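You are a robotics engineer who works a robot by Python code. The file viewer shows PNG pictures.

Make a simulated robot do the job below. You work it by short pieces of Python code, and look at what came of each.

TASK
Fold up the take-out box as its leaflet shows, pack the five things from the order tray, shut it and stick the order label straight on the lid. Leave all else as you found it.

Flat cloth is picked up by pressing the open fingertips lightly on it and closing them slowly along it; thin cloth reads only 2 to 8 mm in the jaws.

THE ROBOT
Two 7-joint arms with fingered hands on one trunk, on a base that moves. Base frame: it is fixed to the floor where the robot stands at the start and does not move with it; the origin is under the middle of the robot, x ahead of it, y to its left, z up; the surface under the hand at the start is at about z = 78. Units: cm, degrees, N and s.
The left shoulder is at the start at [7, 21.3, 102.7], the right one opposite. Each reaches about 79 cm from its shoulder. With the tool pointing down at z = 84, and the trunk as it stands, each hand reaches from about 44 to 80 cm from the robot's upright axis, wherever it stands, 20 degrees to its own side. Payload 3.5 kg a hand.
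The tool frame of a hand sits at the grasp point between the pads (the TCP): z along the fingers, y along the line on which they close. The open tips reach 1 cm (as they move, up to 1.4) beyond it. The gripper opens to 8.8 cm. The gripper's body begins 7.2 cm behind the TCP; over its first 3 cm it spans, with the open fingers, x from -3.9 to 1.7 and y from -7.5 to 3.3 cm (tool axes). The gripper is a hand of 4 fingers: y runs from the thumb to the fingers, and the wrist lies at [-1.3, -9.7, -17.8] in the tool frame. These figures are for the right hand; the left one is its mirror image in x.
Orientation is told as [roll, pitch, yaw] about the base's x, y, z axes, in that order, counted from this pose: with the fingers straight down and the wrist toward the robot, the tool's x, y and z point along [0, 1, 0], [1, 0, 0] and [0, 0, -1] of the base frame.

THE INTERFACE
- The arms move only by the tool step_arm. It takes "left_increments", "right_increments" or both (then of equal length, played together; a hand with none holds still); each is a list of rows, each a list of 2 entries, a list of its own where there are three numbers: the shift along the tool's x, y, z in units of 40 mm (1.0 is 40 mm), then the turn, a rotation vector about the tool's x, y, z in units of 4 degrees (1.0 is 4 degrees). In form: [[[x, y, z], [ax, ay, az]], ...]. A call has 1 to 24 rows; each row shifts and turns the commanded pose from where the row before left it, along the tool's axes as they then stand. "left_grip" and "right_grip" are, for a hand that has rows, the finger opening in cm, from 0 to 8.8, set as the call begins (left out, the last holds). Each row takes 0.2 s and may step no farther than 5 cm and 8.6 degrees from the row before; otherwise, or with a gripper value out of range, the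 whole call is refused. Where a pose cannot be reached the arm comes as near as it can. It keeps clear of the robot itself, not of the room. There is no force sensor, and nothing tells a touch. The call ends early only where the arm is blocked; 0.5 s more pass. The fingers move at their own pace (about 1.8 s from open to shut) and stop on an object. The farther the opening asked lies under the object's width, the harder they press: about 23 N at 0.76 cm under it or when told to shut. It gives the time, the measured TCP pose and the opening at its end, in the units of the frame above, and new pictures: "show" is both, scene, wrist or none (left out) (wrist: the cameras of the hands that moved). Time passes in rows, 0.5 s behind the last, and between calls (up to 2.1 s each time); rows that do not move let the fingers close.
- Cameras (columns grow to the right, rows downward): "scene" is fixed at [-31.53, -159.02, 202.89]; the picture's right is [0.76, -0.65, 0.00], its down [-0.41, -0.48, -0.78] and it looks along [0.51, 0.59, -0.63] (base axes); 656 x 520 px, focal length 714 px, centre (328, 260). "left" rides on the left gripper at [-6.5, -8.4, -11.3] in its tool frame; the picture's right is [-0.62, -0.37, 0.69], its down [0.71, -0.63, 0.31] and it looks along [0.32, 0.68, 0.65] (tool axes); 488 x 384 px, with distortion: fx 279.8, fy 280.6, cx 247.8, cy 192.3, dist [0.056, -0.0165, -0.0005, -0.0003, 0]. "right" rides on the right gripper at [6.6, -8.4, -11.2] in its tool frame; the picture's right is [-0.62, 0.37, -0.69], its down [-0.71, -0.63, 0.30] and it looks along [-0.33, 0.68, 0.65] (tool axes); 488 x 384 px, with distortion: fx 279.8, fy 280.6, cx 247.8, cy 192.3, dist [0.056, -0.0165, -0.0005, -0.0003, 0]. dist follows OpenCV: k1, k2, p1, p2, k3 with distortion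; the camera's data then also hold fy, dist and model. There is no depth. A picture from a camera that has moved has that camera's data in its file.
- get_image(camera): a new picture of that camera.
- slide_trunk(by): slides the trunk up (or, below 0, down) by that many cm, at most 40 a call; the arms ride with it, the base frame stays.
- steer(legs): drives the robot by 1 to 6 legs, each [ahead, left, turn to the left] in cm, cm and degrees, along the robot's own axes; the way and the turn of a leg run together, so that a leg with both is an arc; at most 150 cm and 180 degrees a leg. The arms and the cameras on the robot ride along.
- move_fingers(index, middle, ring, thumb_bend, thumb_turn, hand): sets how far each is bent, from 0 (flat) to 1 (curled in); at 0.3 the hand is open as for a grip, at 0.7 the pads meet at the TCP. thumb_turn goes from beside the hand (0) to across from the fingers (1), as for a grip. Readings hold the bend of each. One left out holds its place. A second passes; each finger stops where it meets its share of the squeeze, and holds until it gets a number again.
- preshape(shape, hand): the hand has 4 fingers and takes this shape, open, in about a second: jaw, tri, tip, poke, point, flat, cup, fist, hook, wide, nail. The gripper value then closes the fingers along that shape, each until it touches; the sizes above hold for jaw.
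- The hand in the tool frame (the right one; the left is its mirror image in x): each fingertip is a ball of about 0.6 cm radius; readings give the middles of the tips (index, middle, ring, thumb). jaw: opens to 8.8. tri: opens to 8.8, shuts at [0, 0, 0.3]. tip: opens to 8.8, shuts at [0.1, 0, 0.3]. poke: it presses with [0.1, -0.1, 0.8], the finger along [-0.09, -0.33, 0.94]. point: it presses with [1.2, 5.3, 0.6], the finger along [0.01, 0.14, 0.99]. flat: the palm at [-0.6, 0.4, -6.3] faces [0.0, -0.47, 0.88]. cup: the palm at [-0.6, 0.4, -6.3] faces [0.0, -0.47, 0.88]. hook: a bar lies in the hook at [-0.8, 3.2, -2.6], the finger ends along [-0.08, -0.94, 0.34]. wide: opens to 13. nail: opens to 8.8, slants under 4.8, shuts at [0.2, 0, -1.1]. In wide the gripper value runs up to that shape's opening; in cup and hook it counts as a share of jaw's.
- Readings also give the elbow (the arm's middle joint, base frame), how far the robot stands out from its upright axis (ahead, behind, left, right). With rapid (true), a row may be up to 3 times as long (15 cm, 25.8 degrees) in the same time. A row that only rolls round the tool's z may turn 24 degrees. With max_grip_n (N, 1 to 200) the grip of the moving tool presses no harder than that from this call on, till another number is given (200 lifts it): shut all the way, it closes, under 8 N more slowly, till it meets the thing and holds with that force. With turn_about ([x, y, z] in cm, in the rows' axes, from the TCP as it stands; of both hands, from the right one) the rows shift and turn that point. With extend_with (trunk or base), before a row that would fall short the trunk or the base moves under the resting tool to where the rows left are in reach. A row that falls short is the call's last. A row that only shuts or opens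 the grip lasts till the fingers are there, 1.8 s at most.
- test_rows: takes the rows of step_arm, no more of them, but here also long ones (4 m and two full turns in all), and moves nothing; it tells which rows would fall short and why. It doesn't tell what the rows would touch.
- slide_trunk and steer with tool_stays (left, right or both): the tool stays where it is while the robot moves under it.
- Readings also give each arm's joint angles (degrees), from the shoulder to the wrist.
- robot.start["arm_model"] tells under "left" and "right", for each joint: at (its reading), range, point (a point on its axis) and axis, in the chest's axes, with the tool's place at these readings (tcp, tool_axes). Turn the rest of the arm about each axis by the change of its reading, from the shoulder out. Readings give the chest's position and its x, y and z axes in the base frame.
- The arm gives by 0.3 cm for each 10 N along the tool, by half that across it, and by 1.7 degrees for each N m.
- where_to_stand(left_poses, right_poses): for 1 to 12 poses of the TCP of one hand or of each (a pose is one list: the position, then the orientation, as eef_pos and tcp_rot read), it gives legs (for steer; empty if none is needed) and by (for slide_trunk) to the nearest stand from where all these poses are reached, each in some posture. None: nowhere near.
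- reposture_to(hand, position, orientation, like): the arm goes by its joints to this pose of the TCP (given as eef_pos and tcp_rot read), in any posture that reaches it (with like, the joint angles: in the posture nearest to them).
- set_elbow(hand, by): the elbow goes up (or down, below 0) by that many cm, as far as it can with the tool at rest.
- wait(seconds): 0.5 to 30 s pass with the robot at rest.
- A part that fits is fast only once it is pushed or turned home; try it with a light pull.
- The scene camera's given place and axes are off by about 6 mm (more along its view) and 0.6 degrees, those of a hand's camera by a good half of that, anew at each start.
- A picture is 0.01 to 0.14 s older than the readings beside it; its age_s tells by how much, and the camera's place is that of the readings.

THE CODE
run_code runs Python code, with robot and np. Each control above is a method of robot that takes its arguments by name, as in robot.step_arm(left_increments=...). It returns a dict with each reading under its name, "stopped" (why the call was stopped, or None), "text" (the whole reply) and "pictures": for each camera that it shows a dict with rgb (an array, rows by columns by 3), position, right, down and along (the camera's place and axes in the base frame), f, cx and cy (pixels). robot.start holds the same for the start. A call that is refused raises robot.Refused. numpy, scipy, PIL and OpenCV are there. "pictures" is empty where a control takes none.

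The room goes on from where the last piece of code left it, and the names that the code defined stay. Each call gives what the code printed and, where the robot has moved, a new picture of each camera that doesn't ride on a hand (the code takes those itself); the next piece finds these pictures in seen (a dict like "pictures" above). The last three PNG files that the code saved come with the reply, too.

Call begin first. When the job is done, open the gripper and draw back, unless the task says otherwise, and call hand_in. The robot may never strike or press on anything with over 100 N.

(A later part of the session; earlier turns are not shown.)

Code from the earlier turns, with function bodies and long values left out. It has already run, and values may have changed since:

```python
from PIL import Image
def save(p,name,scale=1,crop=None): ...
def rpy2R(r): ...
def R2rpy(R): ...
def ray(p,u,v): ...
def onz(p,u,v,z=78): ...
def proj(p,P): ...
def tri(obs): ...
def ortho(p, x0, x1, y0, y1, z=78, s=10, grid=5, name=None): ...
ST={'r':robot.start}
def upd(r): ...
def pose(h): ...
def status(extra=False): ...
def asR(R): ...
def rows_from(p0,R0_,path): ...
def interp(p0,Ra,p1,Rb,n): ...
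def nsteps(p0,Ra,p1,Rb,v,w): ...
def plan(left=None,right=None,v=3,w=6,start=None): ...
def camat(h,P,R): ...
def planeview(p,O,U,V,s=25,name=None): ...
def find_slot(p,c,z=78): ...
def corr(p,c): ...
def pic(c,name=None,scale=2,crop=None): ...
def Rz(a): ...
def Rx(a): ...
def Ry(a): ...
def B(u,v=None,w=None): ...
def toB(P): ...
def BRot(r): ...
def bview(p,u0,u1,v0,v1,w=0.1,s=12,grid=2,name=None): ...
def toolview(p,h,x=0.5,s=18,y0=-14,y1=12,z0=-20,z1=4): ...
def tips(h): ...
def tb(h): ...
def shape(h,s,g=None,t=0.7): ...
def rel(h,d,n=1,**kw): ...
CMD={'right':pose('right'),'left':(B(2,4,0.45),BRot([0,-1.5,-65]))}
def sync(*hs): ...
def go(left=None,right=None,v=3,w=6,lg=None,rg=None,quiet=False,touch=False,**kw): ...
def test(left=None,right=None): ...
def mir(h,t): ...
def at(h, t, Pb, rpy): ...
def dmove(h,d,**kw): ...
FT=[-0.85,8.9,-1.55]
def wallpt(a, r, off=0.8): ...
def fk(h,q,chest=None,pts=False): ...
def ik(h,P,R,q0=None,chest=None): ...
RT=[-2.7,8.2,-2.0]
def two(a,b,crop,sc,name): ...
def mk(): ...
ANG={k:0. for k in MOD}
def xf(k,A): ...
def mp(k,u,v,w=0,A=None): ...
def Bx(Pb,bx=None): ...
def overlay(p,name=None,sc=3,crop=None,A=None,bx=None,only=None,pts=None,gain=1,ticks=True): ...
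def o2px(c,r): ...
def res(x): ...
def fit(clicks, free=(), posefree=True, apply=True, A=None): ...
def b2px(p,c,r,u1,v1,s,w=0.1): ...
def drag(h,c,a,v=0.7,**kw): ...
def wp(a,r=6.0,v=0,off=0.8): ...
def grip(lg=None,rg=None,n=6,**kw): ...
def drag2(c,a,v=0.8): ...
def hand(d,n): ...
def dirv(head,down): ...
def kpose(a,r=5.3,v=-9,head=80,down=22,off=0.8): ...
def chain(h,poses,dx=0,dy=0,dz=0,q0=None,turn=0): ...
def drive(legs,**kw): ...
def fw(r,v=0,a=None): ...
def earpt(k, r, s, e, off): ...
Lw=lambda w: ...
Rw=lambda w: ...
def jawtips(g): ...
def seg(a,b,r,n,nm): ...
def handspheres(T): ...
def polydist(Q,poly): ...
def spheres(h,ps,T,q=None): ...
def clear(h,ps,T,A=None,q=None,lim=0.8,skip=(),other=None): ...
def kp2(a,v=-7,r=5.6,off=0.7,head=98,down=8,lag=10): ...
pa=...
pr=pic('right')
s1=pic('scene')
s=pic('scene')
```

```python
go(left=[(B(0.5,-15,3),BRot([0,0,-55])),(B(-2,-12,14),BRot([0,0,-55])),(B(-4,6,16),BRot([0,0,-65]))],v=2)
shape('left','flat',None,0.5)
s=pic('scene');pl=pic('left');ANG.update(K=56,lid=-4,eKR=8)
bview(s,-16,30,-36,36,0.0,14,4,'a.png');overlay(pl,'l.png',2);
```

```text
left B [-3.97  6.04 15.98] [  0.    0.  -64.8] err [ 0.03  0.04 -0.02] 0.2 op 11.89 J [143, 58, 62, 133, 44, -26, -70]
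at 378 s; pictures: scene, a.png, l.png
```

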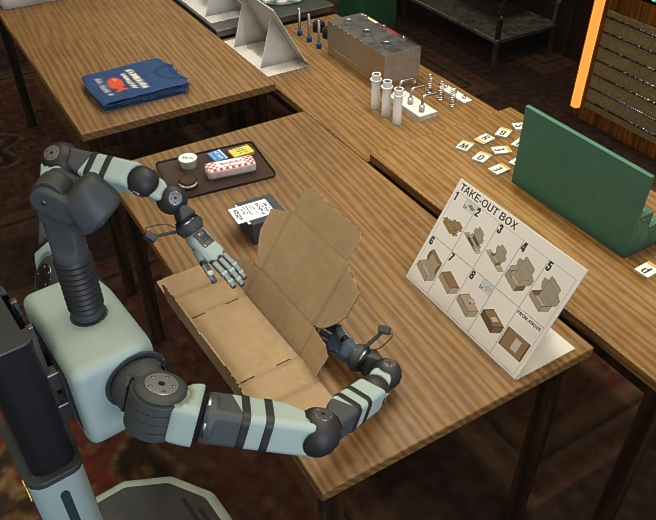

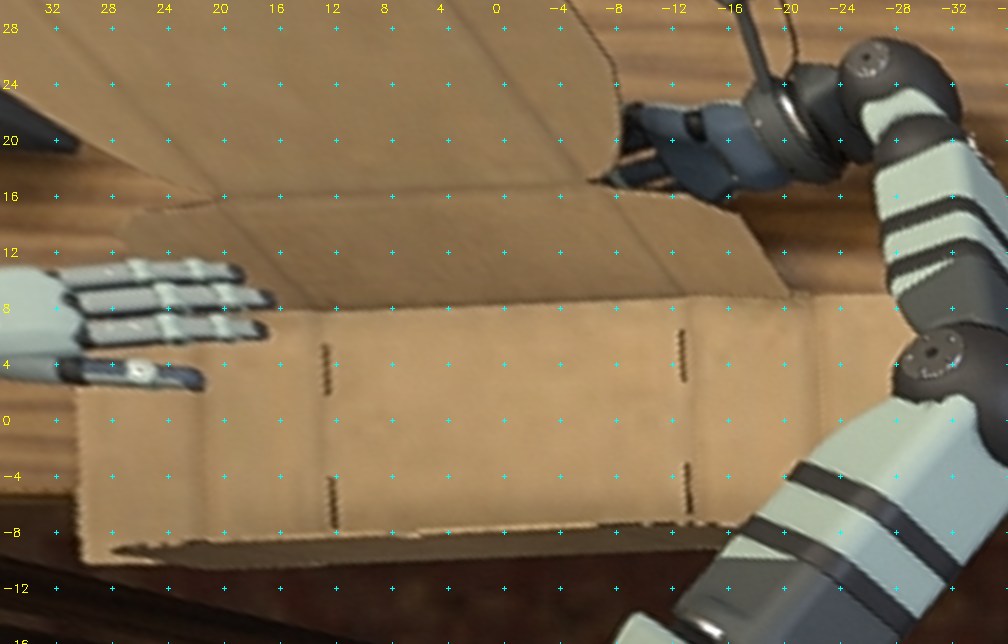

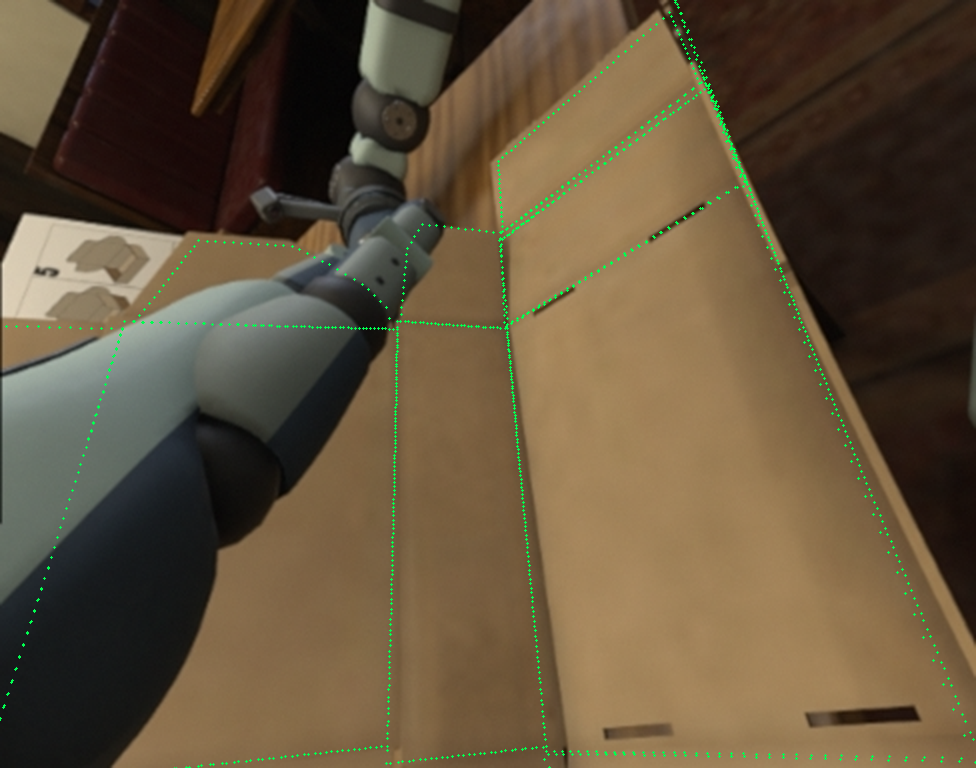

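```python
cl=[(s,'floor',*uv,*b2px(s,*c,30,36,14,0)) for uv,c in [((4.8,-12.72),(682,355)),((4.8,12.72),(326,369)),((-4.8,-12.72),(688,488)),((-4.8,12.72),(333,503)),((-8.35,30.5),(84,563))]]
cl+=[(pl,'floor',4.8,12.72,638/2,731/2),(pl,'floor',-4.8,12.72,863/2,717/2),(pl,'floor',4.8,-12.72,555/2,300/2),(pl,'floor',-4.8,-12.72,678/2,222/2),(s,'K',17.2,12.6,*b2px(s,217,200,30,36,14,0)),(s,'K',17.2,-12.6,*b2px(s,590,181,30,36,14,0))]
fit(cl,['K'])
def brace(head,v=-7,u=-10.1,w=1.3,down=5): return at('left',RT,(u,v,w),hand(dirv(head,down),(0,0,-1)))
arc=[kp2(a,-7,7.6,0.5,98,d,0) for a,d in((60,9),(90,8),(115,10),(142,14))]
for dx in(0,-4,-8):
    print(dx,[chain('left',[brace(hd)],dx,q0=[100,50,35,128,-20,10,-110]) for hd in(-60,-72)]);print('   ',chain('right',arc,dx))
print(clear('left',brace(-72),'flat',dict(K=145,lid=12)))
test(left=[at('left',RT,(-14,4,14),hand(dirv(-72,15),(0,0,-1))),brace(-72,u=-13)])
```

```text
{'c': array([ 31.18, -52.23]), 'a': np.float64(-6.589081772648001)} {'K': np.float64(56.3)} res [-0.   0.6 -0.3  0.6 -0.5  0.7 -0.5  0.4 -0.3  0.7 -0.6  0.3 -0.1  0.1 -0.7  1.   0.   0.   0.3  0.9 -0.5  1.3]
0 [[([54, 63, 55, 144, -26, 18, -149], np.float64(3.1), 0)], [([85, 62, 35, 144, -17, 10, -136], np.float64(0.9), 0)]]
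    [([75, 38, 79, 66, -16, -83, 24], np.float64(0.0), 32), ([90, 42, 58, 79, -26, -76, -1], np.float64(0.0), 39), ([106, 40, 36, 91, -27, -64, -29], np.float64(0.0), 51), ([118, 35, 20, 103, -25, -49, -60], np.float64(0.0), 41)]
-4 [[([75, 59, 42, 144, -27, 21, -138], np.float64(1.1), 0)], [([96, 56, 28, 141, -21, 8, -128], np.float64(0.0), 3)]]
    [([74, 29, 84, 47, -12, -93, 25], np.float64(0.0), 22), ([83, 35, 66, 63, -30, -84, 6], np.float64(0.0), 31), ([99, 35, 40, 77, -37, -70, -18], np.float64(0.0), 45), ([114, 29, 19, 91, -37, -53, -50], np.float64(0.0), 47)]
-8 [[([90, 54, 32, 141, -29, 21, -127], np.float64(0.0), 3)], [([100, 53, 30, 134, -20, 3, -120], np.float64(0.0), 10)]]
    [([74, 10, 85, 12, 0, -109, 15], np.float64(0.7), 6), ([79, 26, 75, 44, -20, -94, 2], np.float64(0.0), 21), ([91, 31, 51, 62, -35, -79, -14], np.float64(0.0), 36), ([107, 28, 26, 77, -39, -59, -43], np.float64(0.0), 45)]
F/tip2:0.1 F/f2:0.2
left hand would fall short: row 1, 2 (row 1: joint 4 at its end (1 is at the shoulder); short by 12.3 cm and 13.0 degrees; the last pose is in reach with the trunk moved by 5.0 cm; with extend_with the robot looks for a place from which the rows are in reach)
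at 378 s; pictures: scene
```

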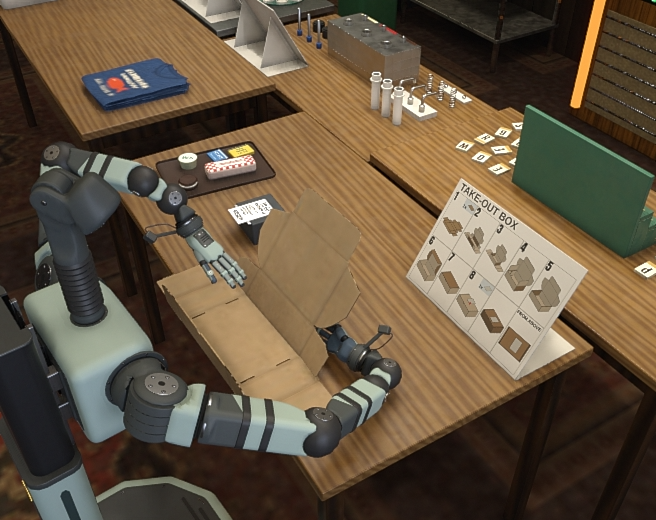

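```python
pre=[at('left',RT,(-13,2,13),hand(dirv(-80,18),(0,0,-1))),brace(-74,v=-4,u=-12.5,w=2),brace(-74)]
for dx,dy,tn,dz in((-3,-3,12,0),(-4,-5,15,0),(-4,-5,15,4),(-6,-8,18,2)):
    print(dx,dy,tn,dz,chain('left',pre,dx,dy,dz,q0=[100,50,35,128,-20,10,-110],turn=tn));print('   ',chain('right',arc,dx,dy,dz,turn=tn))
```

```text
-3 -3 12 0 [([135, 76, 50, 142, 34, -31, -104], np.float64(0.0), 2), ([94, 63, 43, 137, 0, -8, -127], np.float64(0.0), 7), ([90, 53, 47, 133, -4, -3, -123], np.float64(0.0), 11)]
    [([73, 51, 81, 72, -16, -79, 24], np.float64(0.0), 36), ([91, 55, 57, 84, -20, -72, -6], np.float64(0.0), 43), ([109, 54, 36, 96, -16, -61, -36], np.float64(0.0), 48), ([122, 51, 22, 107, -11, -46, -66], np.float64(0.0), 37)]
-4 -5 15 0 [([137, 70, 44, 136, 29, -35, -107], np.float64(0.0), 8), ([98, 60, 40, 133, -1, -13, -125], np.float64(0.0), 11), ([94, 51, 44, 129, -5, -9, -121], np.float64(0.0), 15)]
    [([73, 53, 82, 72, -16, -77, 24], np.float64(0.0), 38), ([91, 56, 58, 85, -18, -70, -7], np.float64(0.0), 45), ([108, 56, 39, 97, -12, -59, -37], np.float64(0.0), 47), ([121, 54, 26, 108, -6, -44, -67], np.float64(0.0), 36)]
-4 -5 15 4 [([138, 64, 30, 135, 20, -31, -113], np.float64(0.0), 9), ([95, 53, 33, 127, -11, -14, -128], np.float64(0.0), 17), ([91, 45, 37, 123, -14, -10, -124], np.float64(0.0), 21)]
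    [([68, 49, 82, 66, -19, -79, 22], np.float64(0.0), 36), ([85, 53, 57, 80, -24, -71, -7], np.float64(0.0), 44), ([103, 53, 36, 93, -20, -59, -37], np.float64(0.0), 51), ([115, 49, 21, 104, -16, -42, -67], np.float64(0.0), 40)]
-6 -8 18 2 [([139, 59, 31, 126, 17, -40, -112], np.float64(0.0), 18), ([101, 52, 33, 123, -9, -22, -123], np.float64(0.0), 21), ([97, 44, 37, 120, -12, -18, -119], np.float64(0.0), 24)]
    [([69, 50, 84, 66, -18, -77, 23], np.float64(0.0), 38), ([86, 54, 60, 80, -21, -69, -6], np.float64(0.0), 46), ([103, 54, 40, 93, -16, -57, -35], np.float64(0.0), 51), ([116, 51, 26, 104, -11, -42, -65], np.float64(0.0), 40)]
at 378 s; pictures: none, as the robot has not moved
```

```python
r=upd(robot.steer(legs=[[-5.6,-7.3,0],[0,0,17]],tool_stays='right'));print(r['stopped'],r['robot x, y, heading']);print(pose('right')[0]-CMD['right'][0]);sync()
status()
if test(left=pre):
    go(left=pre[:2],v=2);go(left=pre[2],v=0.7,touch=True);print(tb('left'))
    s=pic('scene');overlay(s,'s.png',4,(140,170,440,450));overlay(pic('left'),'l.png',1.5);
```

```text
None [-13.42, -62.53, 14.0]
[ 0.17  0.14 -0.2 ]
l [18.35, -41.98, 94.29] [0.0, 0.0, -56.6] op 8.04 J [143.3, 57.8, 62.3, 132.6, 44.4, -25.9, -70.5] el [-6.36, -14.74, 116.23]
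r [41.35, -67.56, 88.3] [131.3, 34.4, 66.7] op 8.04 J [63.1, 50.8, 95.5, 65.6, -7.9, -77.3, 36.3] el [21.18, -97.54, 93.48]
t 383.3 base [-13.42, -62.53, 14.0] chest [-13.73, -62.67, 102.89] stopped None
every row is in reach
left B [-16.76   1.41  -3.83] [  0.2 -27.7 -74.3] err [ 0.07  0.1  -0.21] 0.4 op 8.04 J [97, 59, 46, 127, 3, -20, -123]
left B [-14.44  -1.73  -4.08] [ -0.4 -28.  -73.6] err [-0.01 -0.03  0.24] 0.4 op 8.04 J [94, 51, 49, 125, -1, -15, -119]
[[-13.65  -7.89   1.35]
 [-11.56  -8.35   1.64]
 [ -9.89  -7.03   1.59]
 [-17.06  -4.95   1.71]]
at 388 s; pictures: scene, s.png, l.png
```

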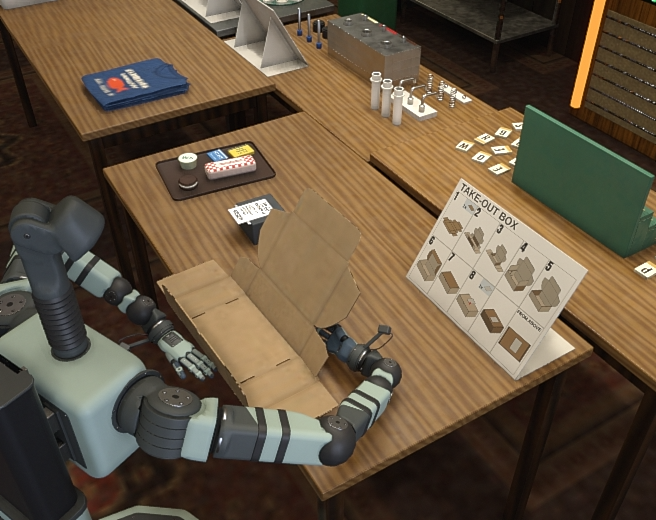

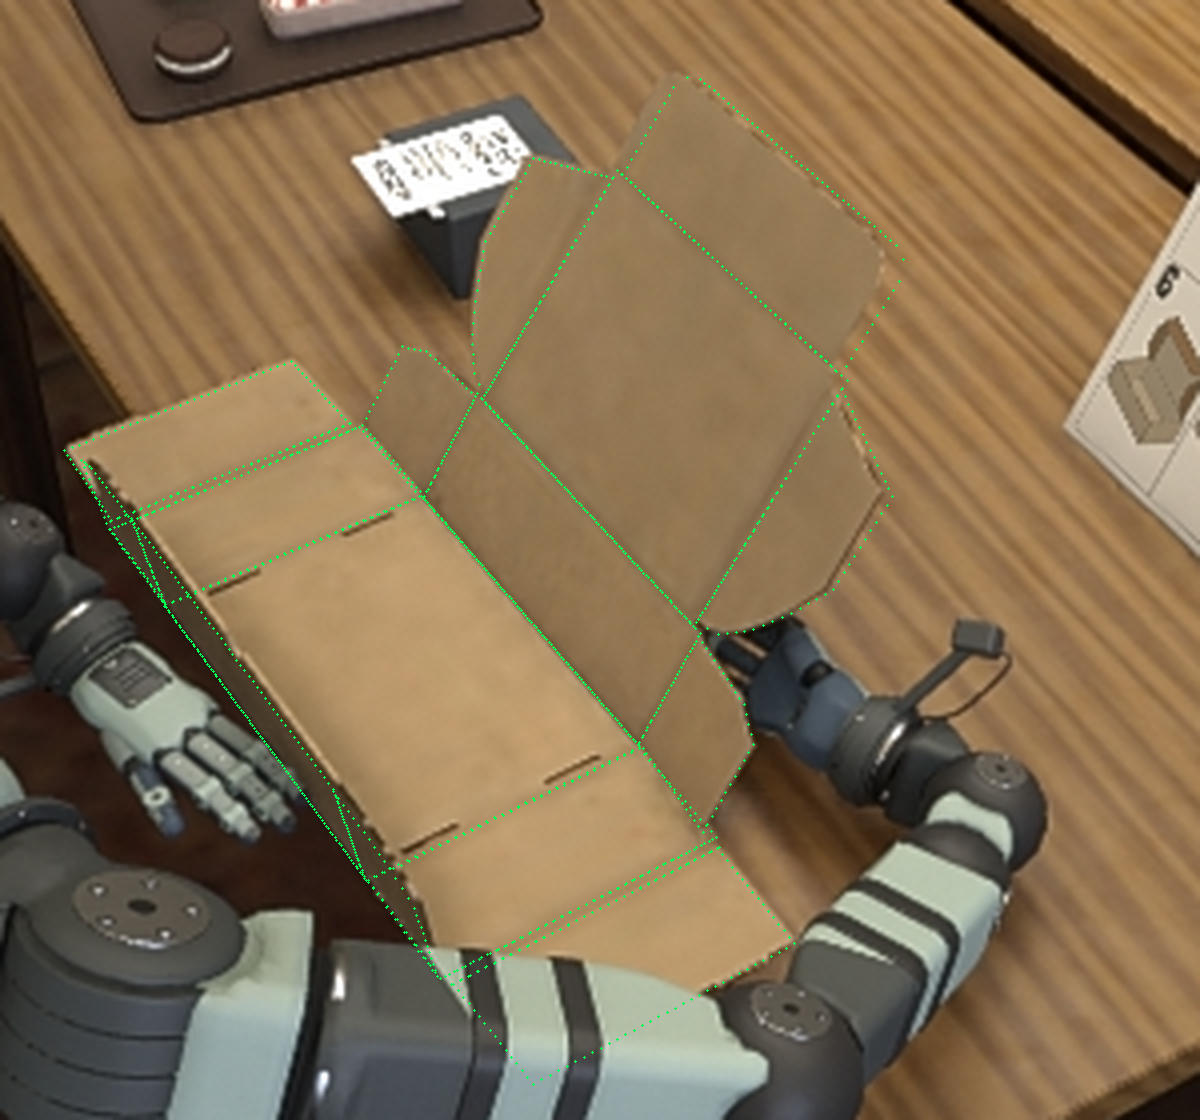

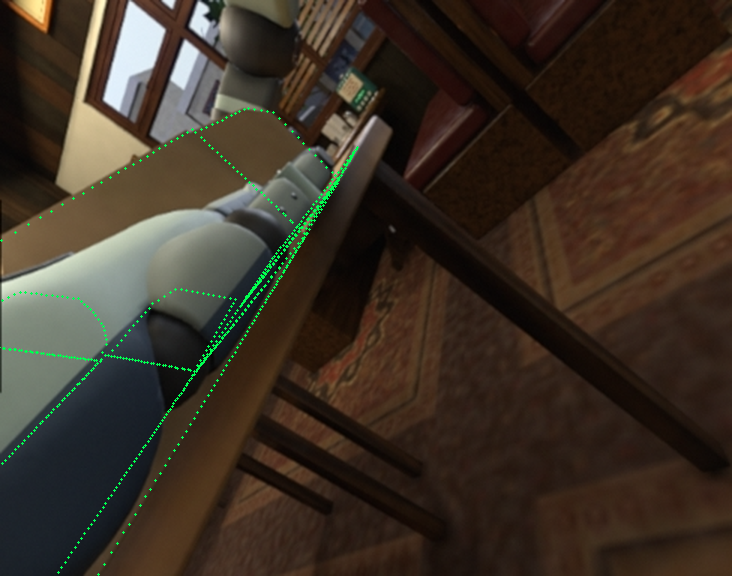

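```python
def karc(L,v=0.5): return go(right=[kp2(a,-7,7.4,o,98,d,l) for a,o,d,l in L],v=v,w=3,touch=True)
karc(((56,1.3,10,10),(66,0.6,9,4),(76,0.5,8,0),(87,0.4,8,0)));s1=pic('scene')
Image.fromarray(overlay(s1,None,3,(120,150,420,450),A=dict(ANG,K=85,lid=0,eKR=5))).save('s.png');print(tb('right'),tb('left'))
```

```text
right B [  4.6  -14.31   9.56] [89.3  8.9 64.6] err [-0.16 -0.16 -0.01] 0.3 op 0.0 J [88, 56, 64, 82, -17, -70, -3]
[[  9.96  -7.79   9.25]
 [  9.85  -7.26   7.32]
 [  9.71  -8.2    5.63]
 [ 10.37 -11.28  12.23]] [[-13.78  -7.83   1.12]
 [-11.69  -8.3    1.42]
 [-10.22  -6.98   1.19]
 [-17.19  -4.88   1.46]]
at 394 s; pictures: scene, s.png
```

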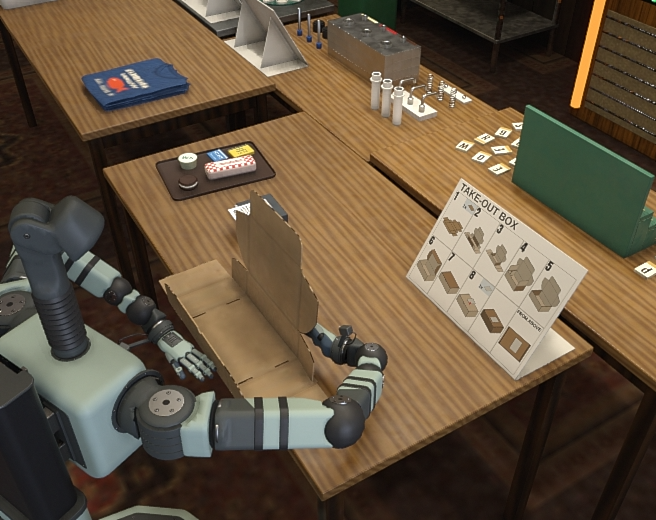

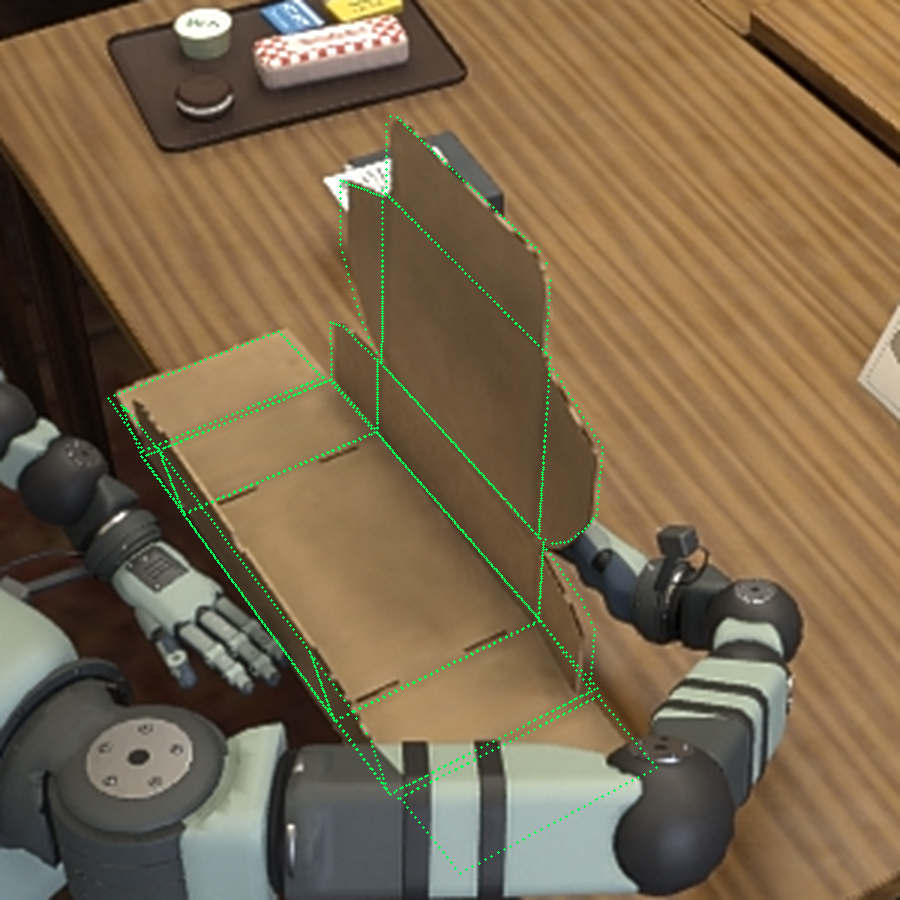

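```python
karc(((97,0.4,8,0),(107,0.4,9,0),(117,0.4,10,0)));s1=pic('scene')
Image.fromarray(overlay(s1,None,3,(120,150,420,450),A=dict(ANG,K=115,lid=3,eKR=0))).save('s.png');print(tb('right'),tb('left'))
overlay(pic('right'),'r.png',1.5,A=dict(ANG,K=115,lid=3,eKR=0));
```

```text
right B [  0.96 -14.64   6.44] [63.2 -5.4 68.6] err [-0.24 -0.04  0.39] 0.5 op 0.0 J [111, 54, 34, 96, -20, -57, -34]
[[  5.17  -7.77   8.97]
 [  6.06  -6.99   7.28]
 [  6.77  -7.96   5.69]
 [  4.38 -11.4   11.68]] [[-13.78  -7.83   1.17]
 [-11.69  -8.3    1.47]
 [-10.11  -6.87   1.49]
 [-17.19  -4.89   1.5 ]]
at 397 s; pictures: scene, s.png, r.png
```

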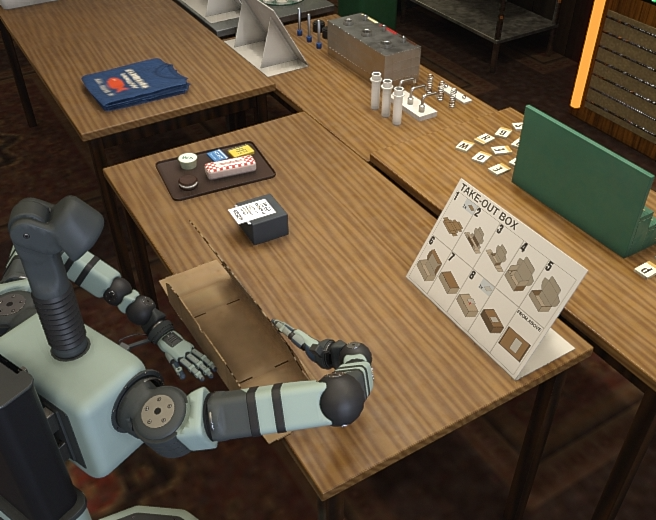

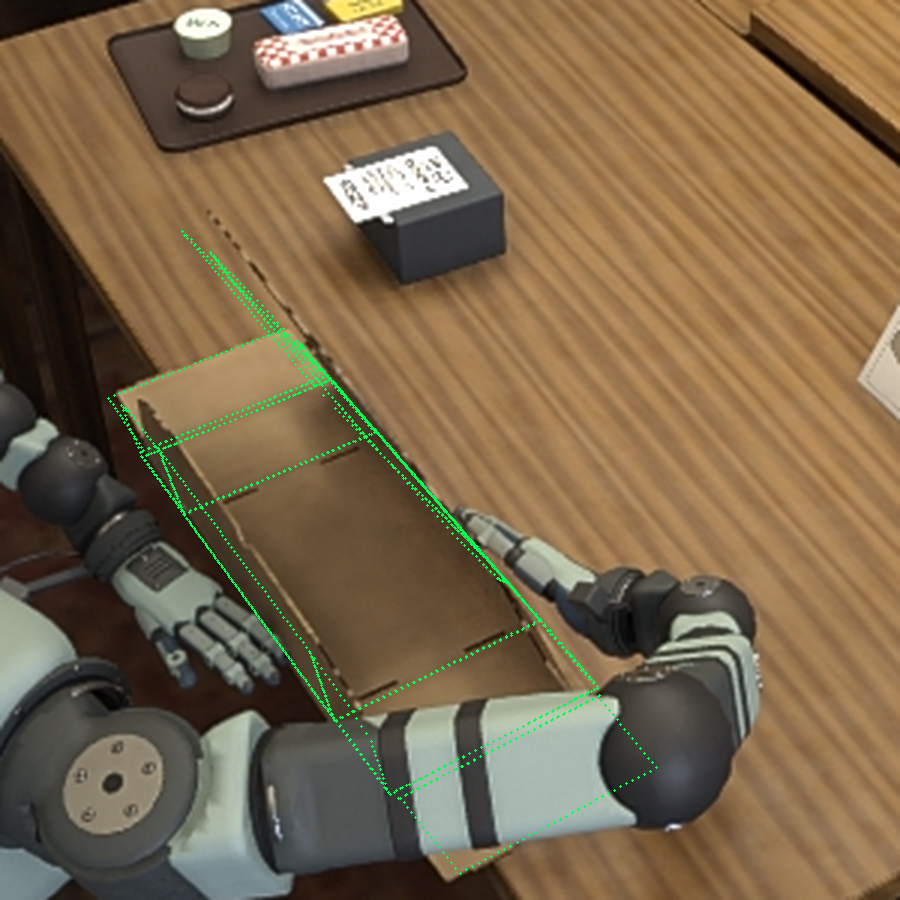

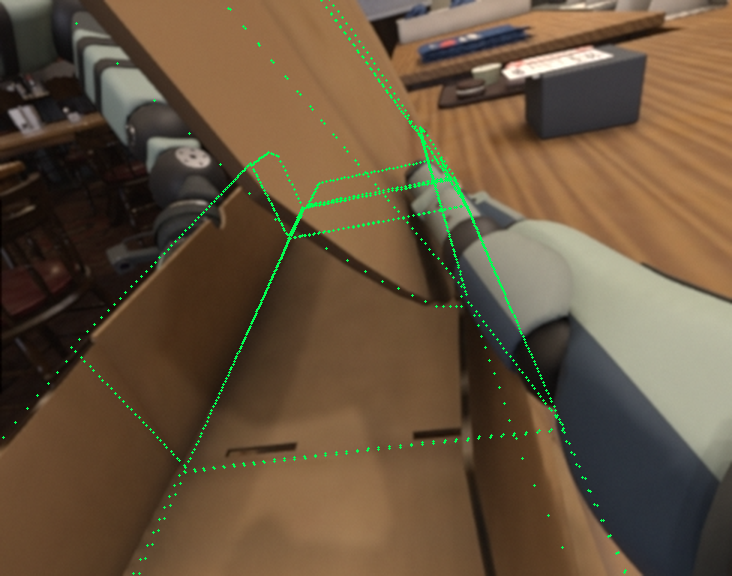

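```python
karc(((127,0.4,11,0),(137,0.4,12,0),(146,0.3,13,0),(151,0.3,14,0)));s1=pic('scene');print(tb('right'))
p1=pic('right');r=upd(robot.wait(seconds=2))
karc(((135,0.8,12,0),(120,0.8,10,0),(105,0.8,9,0),(92,1.0,8,0),(80,1.8,8,5)),v=0.8)
s=pic('scene')
Image.fromarray(np.hstack([overlay(s1,None,2.8,(120,150,420,450),A=dict(ANG,K=146,lid=5,eKR=0)),overlay(s,None,2.8,(120,150,420,450),A=dict(ANG,K=90,lid=2,eKR=0))])).save('s.png')
overlay(p1,'r.png',1.5,A=dict(ANG,K=146,lid=5,eKR=0));
```

```text
right B [  0.13 -15.07   1.25] [ 30.3 -16.6  81. ] err [ 0.07 -0.01  0.56] 1.9 op 0.0 J [121, 51, 20, 107, -15, -38, -73]
[[  1.57  -7.93   6.03]
 [  3.15  -7.09   4.96]
 [  4.64  -7.89   3.91]
 [ -0.31 -11.89   7.52]]
right B [  7.42 -14.15  10.66] [99.3 15.6 65.3] err [ 0.03 -0.22  0.27] 0.3 op 0.0 J [78, 53, 75, 73, -18, -76, 10]
at 409 s; pictures: scene, s.png, r.png
```

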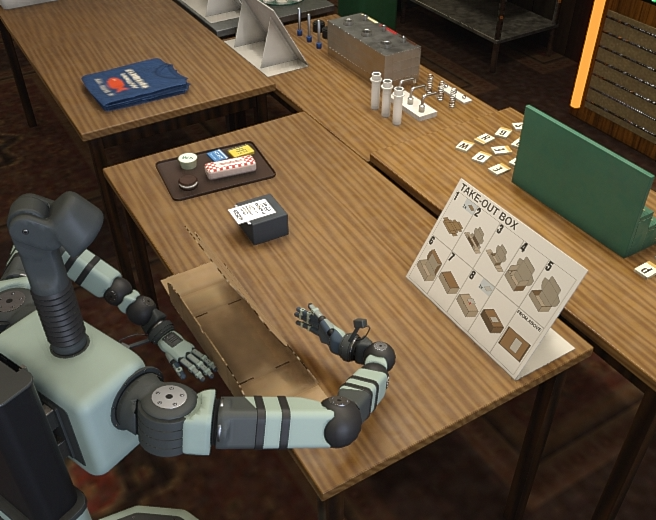

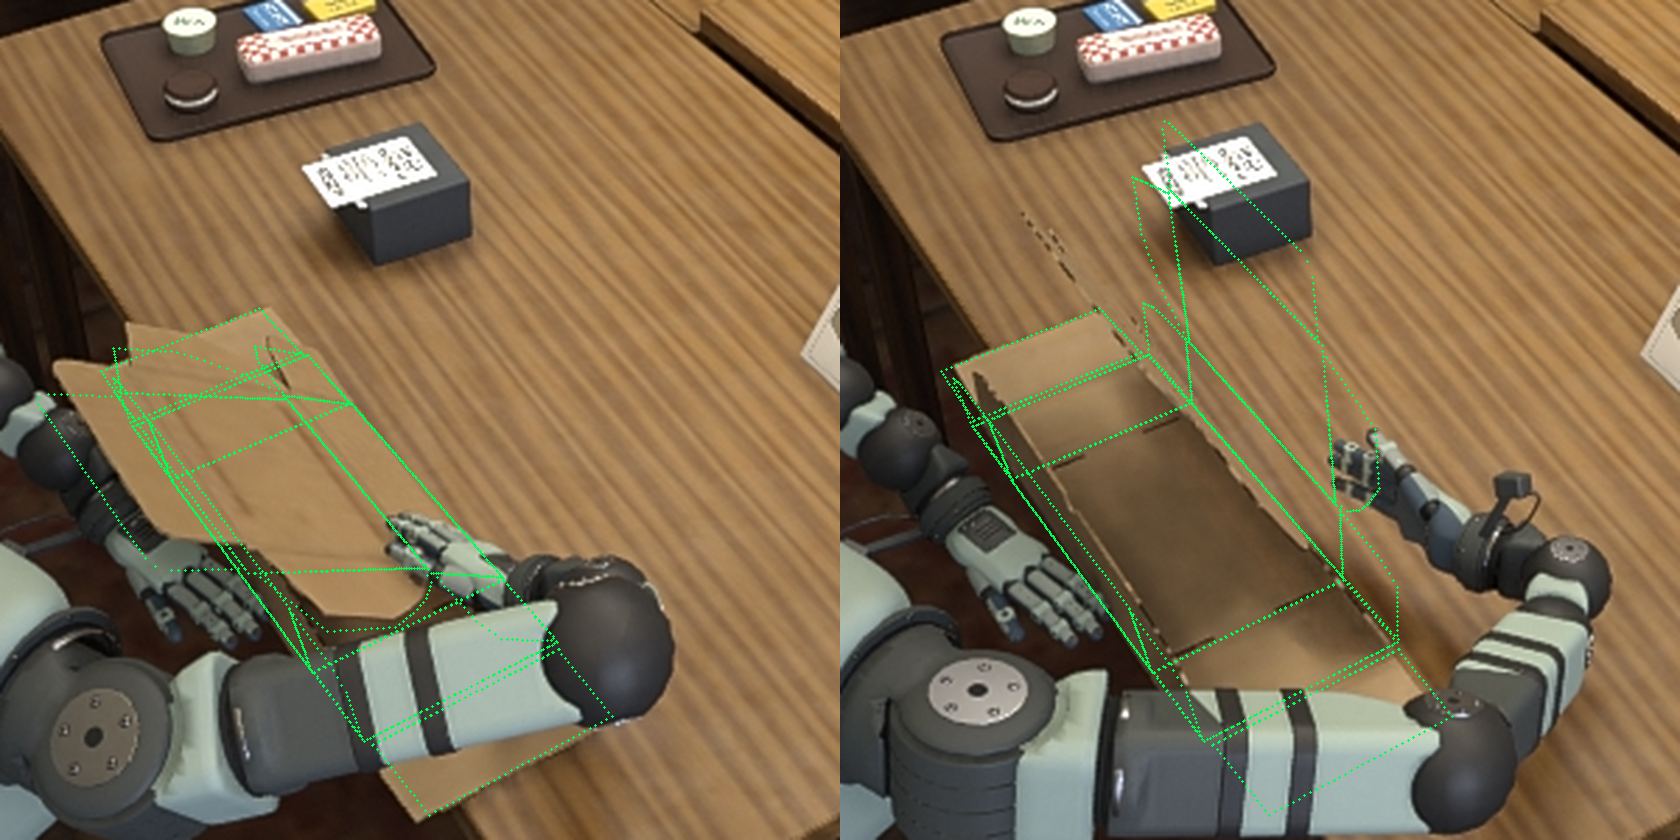

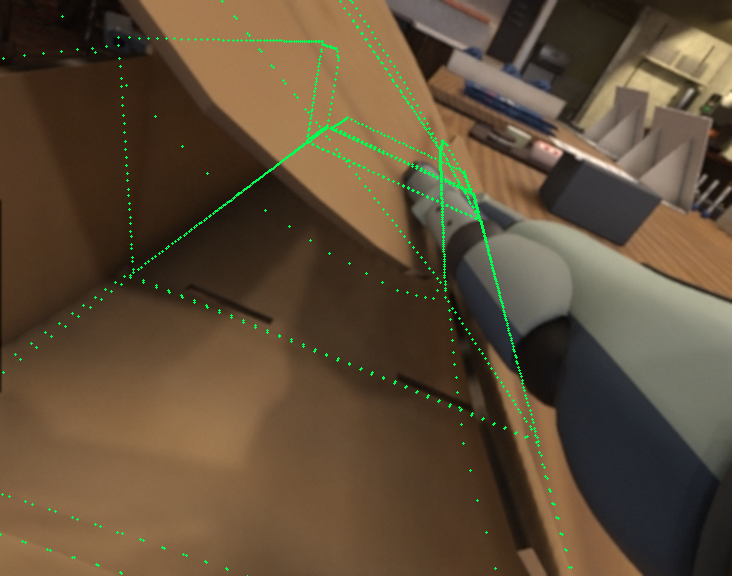

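```python
ANG.update(K=114,lid=2,eKR=3,F=88)
go(left=brace(-74,v=-2,u=-14,w=2),v=1)
go(right=[kp2(85,-18,8,2.5,88,10,0),at('right',FT,(8,-26,9),hand(dirv(75,12),(-1,0,0)))],v=2)
s=pic('scene');pr=pic('right');overlay(s,'s.png',3,(120,150,420,450));overlay(pr,'r.png',2);
```

```text
left B [-18.54   3.22  -3.56] [ -0.3 -28.2 -73.8] err [-0.21 -0.09  0.06] 0.3 op 8.04 J [100, 65, 43, 129, 5, -23, -126]
right B [  0.52 -30.67  10.93] [80.9  8.2 41.5] err [ 0.14 -0.12  0.06] 0.2 op 0.0 J [127, 100, 46, 104, 36, -61, -39]
at 413 s; pictures: scene, s.png, r.png
```

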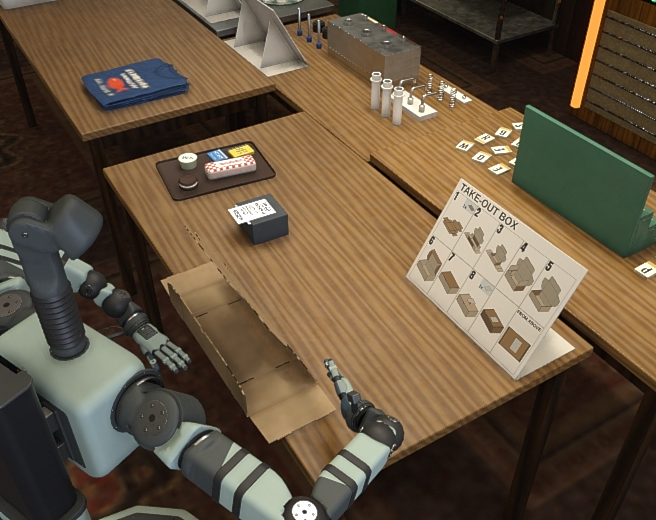

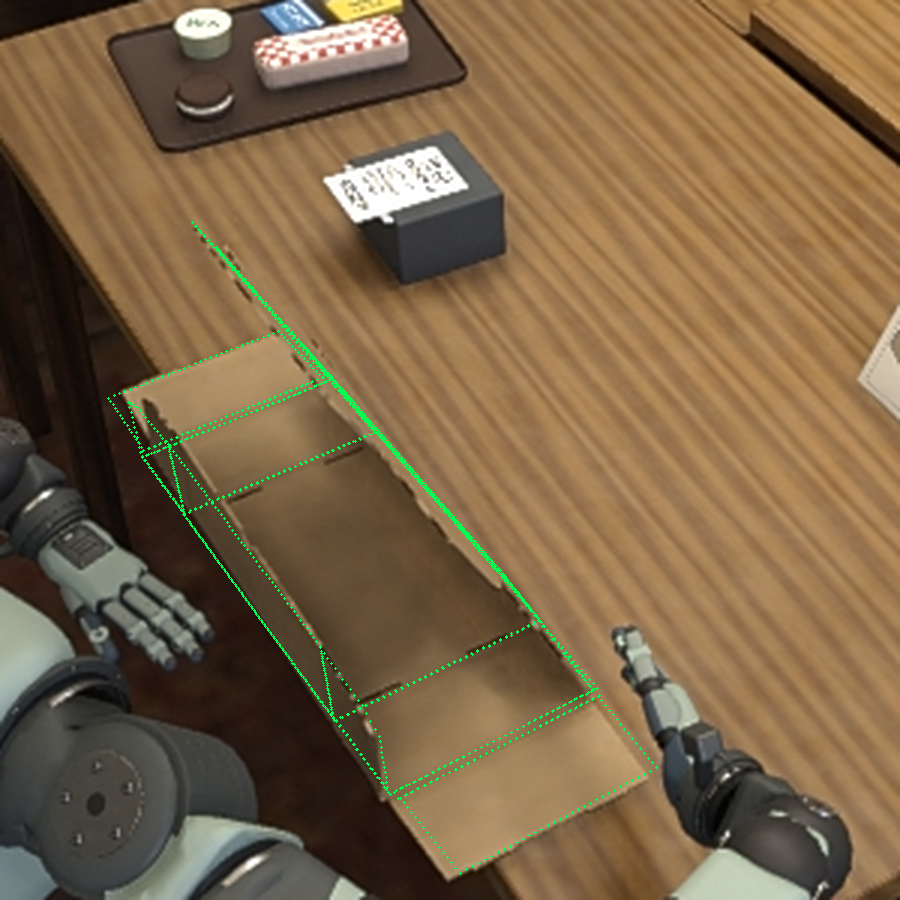

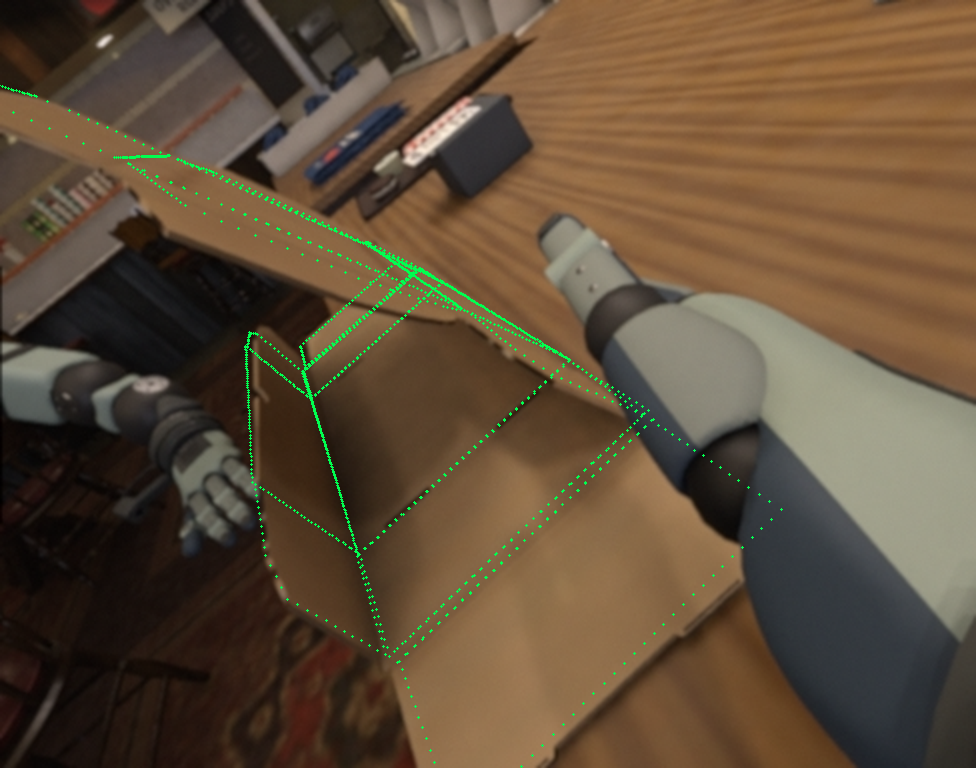

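```python
cl=[(s,'floor',*uv,120+c[0]/3,150+c[1]/3) for uv,c in [((4.8,12.72),(344,455)),((-4.8,-12.72),(380,691)),((-8.35,-30.5),(450,880)),((8.35,-30.5),(648,778)),((8.35,30.5),(285,330))]]
cl+=[(pr,'floor',-9.1,-13.3,351/2,561/2),(pr,'K',17.2,-12.6,465/2,322/2),(pr,'eFR',-15.6,-21.6,283/2,601/2)]
fit(cl,['K','F']);ANG['DR']=12
def kfront(a,v=-6,r=15,off=1.0,head=75,down=5):
    t=np.radians(a);e=np.array([np.cos(t),0,np.sin(t)]);n=np.array([-np.sin(t),0,np.cos(t)])
    return at('right',FT,np.array([9.1,v,0])+r*e+off*n,hand(dirv(head,down),n))
pa=[at('right',FT,(-2,-26,13),hand(dirv(72,8),(-1,0,-0.4))),kfront(118,-14,15,3.2),kfront(118,-6,15,2.5)]
for p_ in pa+[kfront(118)]: print(clear('right',p_,'flat'))
print(clear('right',kfront(85),'flat',dict(K=85)))
test(right=pa+[kfront(85)])
```

```text
{'c': array([ 31.12, -52.65]), 'a': np.float64(-8.251188907785666)} {'K': np.float64(117.3), 'F': np.float64(92.4)} res [-1.   0.2 -0.9  1.  -0.4 -0.2  0.5 -0.1  1.3  0.   0.9 -0.7 -4.4 -0.5  0.7  0.9]

DR/f0:0.2 DR/f2:0.3
lid/f0:0.7
lid/f0:-0.8 lid/f2:-0.6 lid/tip1:0.2 lid/f1:0.3 lid/tip0:0.4 lid/tip2:0.4 DR/f2:0 DR/palm:0 DR/f0:0.3 DR/f1:0.6
lid/f0:-0.6 lid/f2:-0.4 lid/tip1:0.1 lid/f1:0.2 lid/tip0:0.3 lid/tip2:0.3 DR/f0:0.3 DR/f2:0.4 DR/palm:0.5
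every row is in reach
at 413 s; pictures: scene
```

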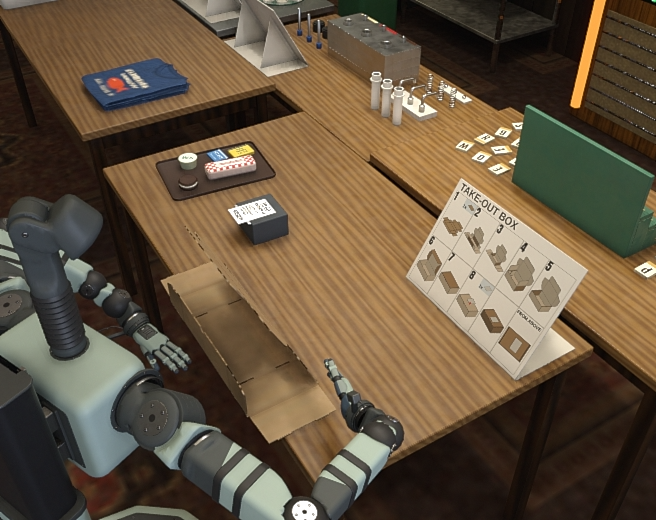

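```python
pa=[at('right',FT,(-2,-27,14),hand(dirv(66,8),(-1,0,-0.4))),kfront(118,-14,16,3.6,66,8),kfront(118,-5,16,2.2,66,8)]
go(right=pa,v=2)
go(right=[kfront(a,-5,16,0.8,66,8) for a in(115,105,95,85)],v=0.8,w=3,touch=True);s1=pic('scene')
go(right=[kfront(a,-5,16,1.5,66,8) for a in(95,110,120)],v=1,w=3,touch=True);s=pic('scene')
Image.fromarray(np.hstack([overlay(s1,None,2.8,(120,150,420,450),A=dict(ANG,K=90,lid=-8)),overlay(s,None,2.8,(120,150,420,450),A=dict(ANG,K=100,lid=0))])).save('s.png')
```

```text
STOPPED None ['right hand out of reach, approached as far as the arm can: row 10 (row 10: joint 4 at its end (1 is at the shoulder); short by 1.7 cm and 1.0 degrees)']
right B [-10.01 -25.38  11.98] [61.3 -8.4 37.4] err [ -1.68 -16.36   0.53] 3.7 op 0.0 J [138, 132, 63, 144, 58, -35, -48]
STOPPED None ['right hand out of reach, approached as far as the arm can: row 3 (row 3: joint 4 at its end (1 is at the shoulder); short by 0.9 cm and 0.0 degrees)']
right B [ -9.39 -23.89  12.05] [61.4 -8.5 37.8] err [-10.89 -15.52  -5.92] 30.8 op 0.0 J [155, 136, 56, 144, 70, -32, -47]
STOPPED None ['right hand out of reach, approached as far as the arm can: row 4 (row 4: joint 4 at its end (1 is at the shoulder); short by 0.9 cm and 3.0 degrees)']
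right B [-7.44 -8.95 11.69] [58.5 -9.8 38.1] err [0.66 0.13 0.42] 2.5 op 0.0 J [138, 66, 18, 144, -13, 5, -37]
at 424 s; pictures: scene, s.png
```

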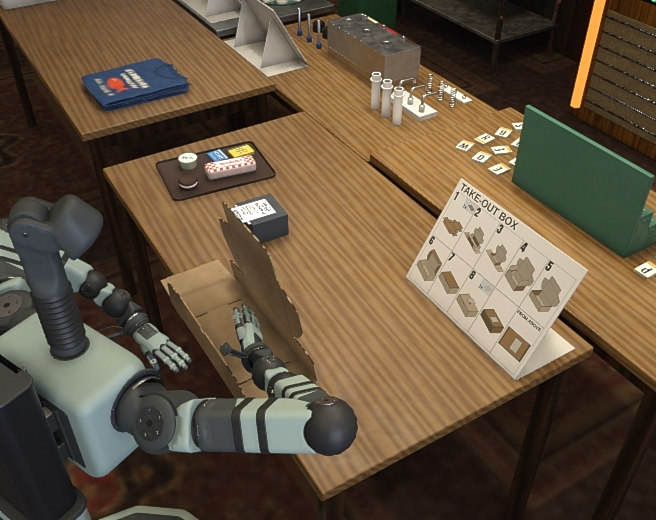

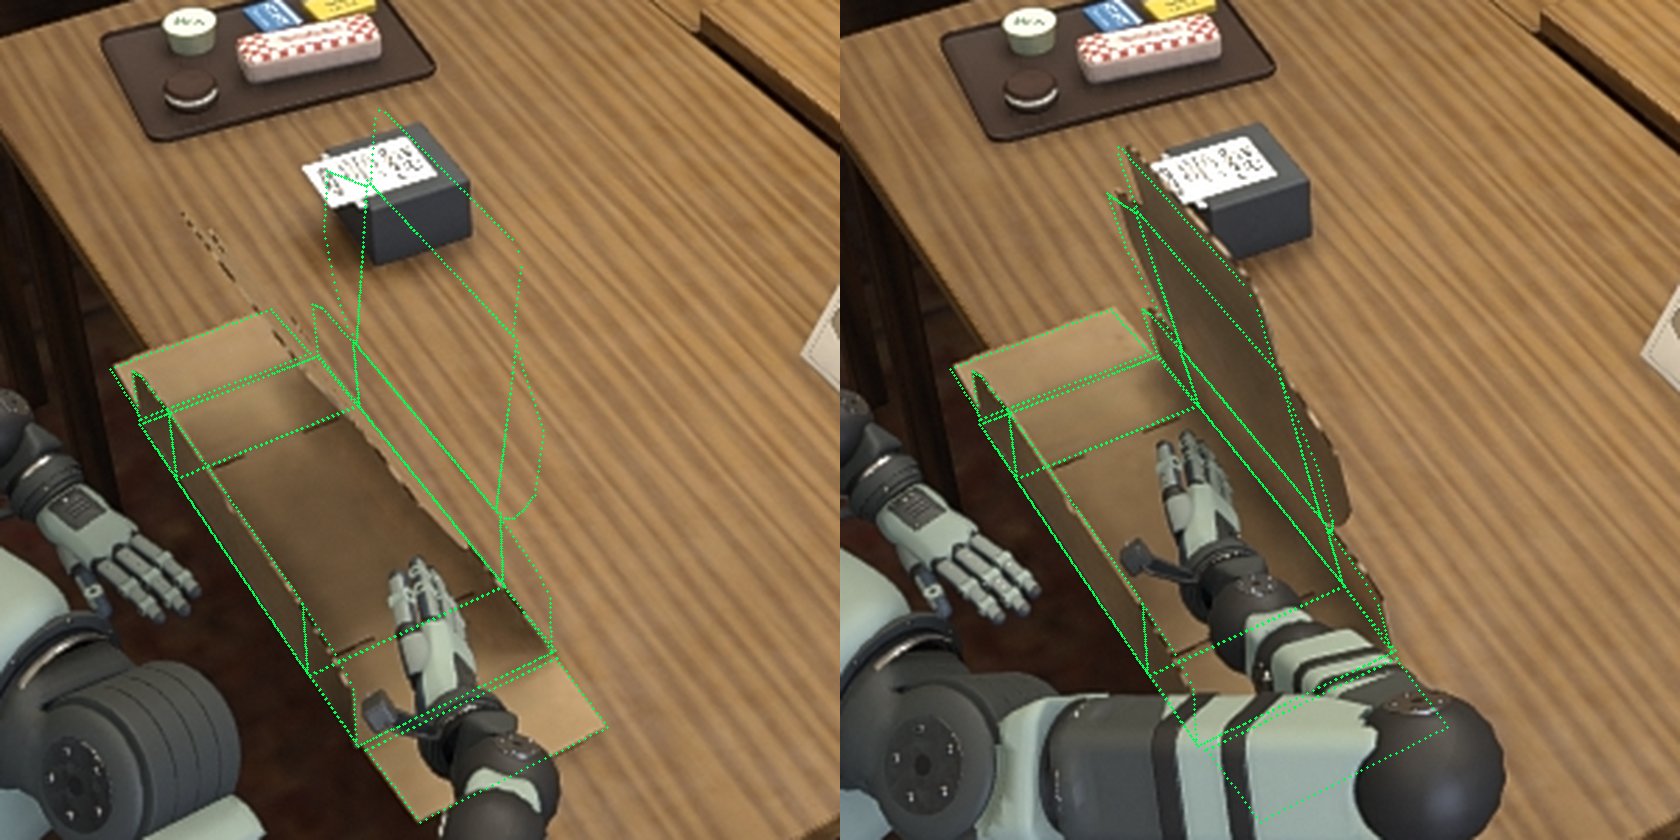

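```python
_go=go
class Halt(Exception): pass
def go(*a,**k):
    r=_go(*a,**k)
    if not ST['ok']: raise Halt('move stopped')
    return r
go(right=[kfront(a,-5,16,0.8,70,8) for a in(103,93,84)],v=0.8,w=3,touch=True);s1=pic('scene')
go(right=[kfront(a,-5,16,1.5,72,8) for a in(95,105)],v=1,w=3,touch=True);r=upd(robot.wait(seconds=2));s=pic('scene')
Image.fromarray(np.hstack([overlay(s1,None,2.8,(120,150,420,450),A=dict(ANG,K=86,lid=-3)),overlay(s,None,2.8,(120,150,420,450),A=dict(ANG,K=90,lid=0))])).save('s.png')
```

```text
right B [ 2.17 -8.97 18.09] [88.3  8.8 36.7] err [ 0.09 -0.06 -0.03] 0.3 op 0.0 J [129, 64, 27, 120, -25, -20, 4]
right B [-4.4  -9.38 14.86] [70.4 -2.7 40.8] err [-0.03  0.11 -0.05] 0.2 op 0.0 J [139, 66, 19, 133, -15, -13, -20]
at 432 s; pictures: scene, s.png
```

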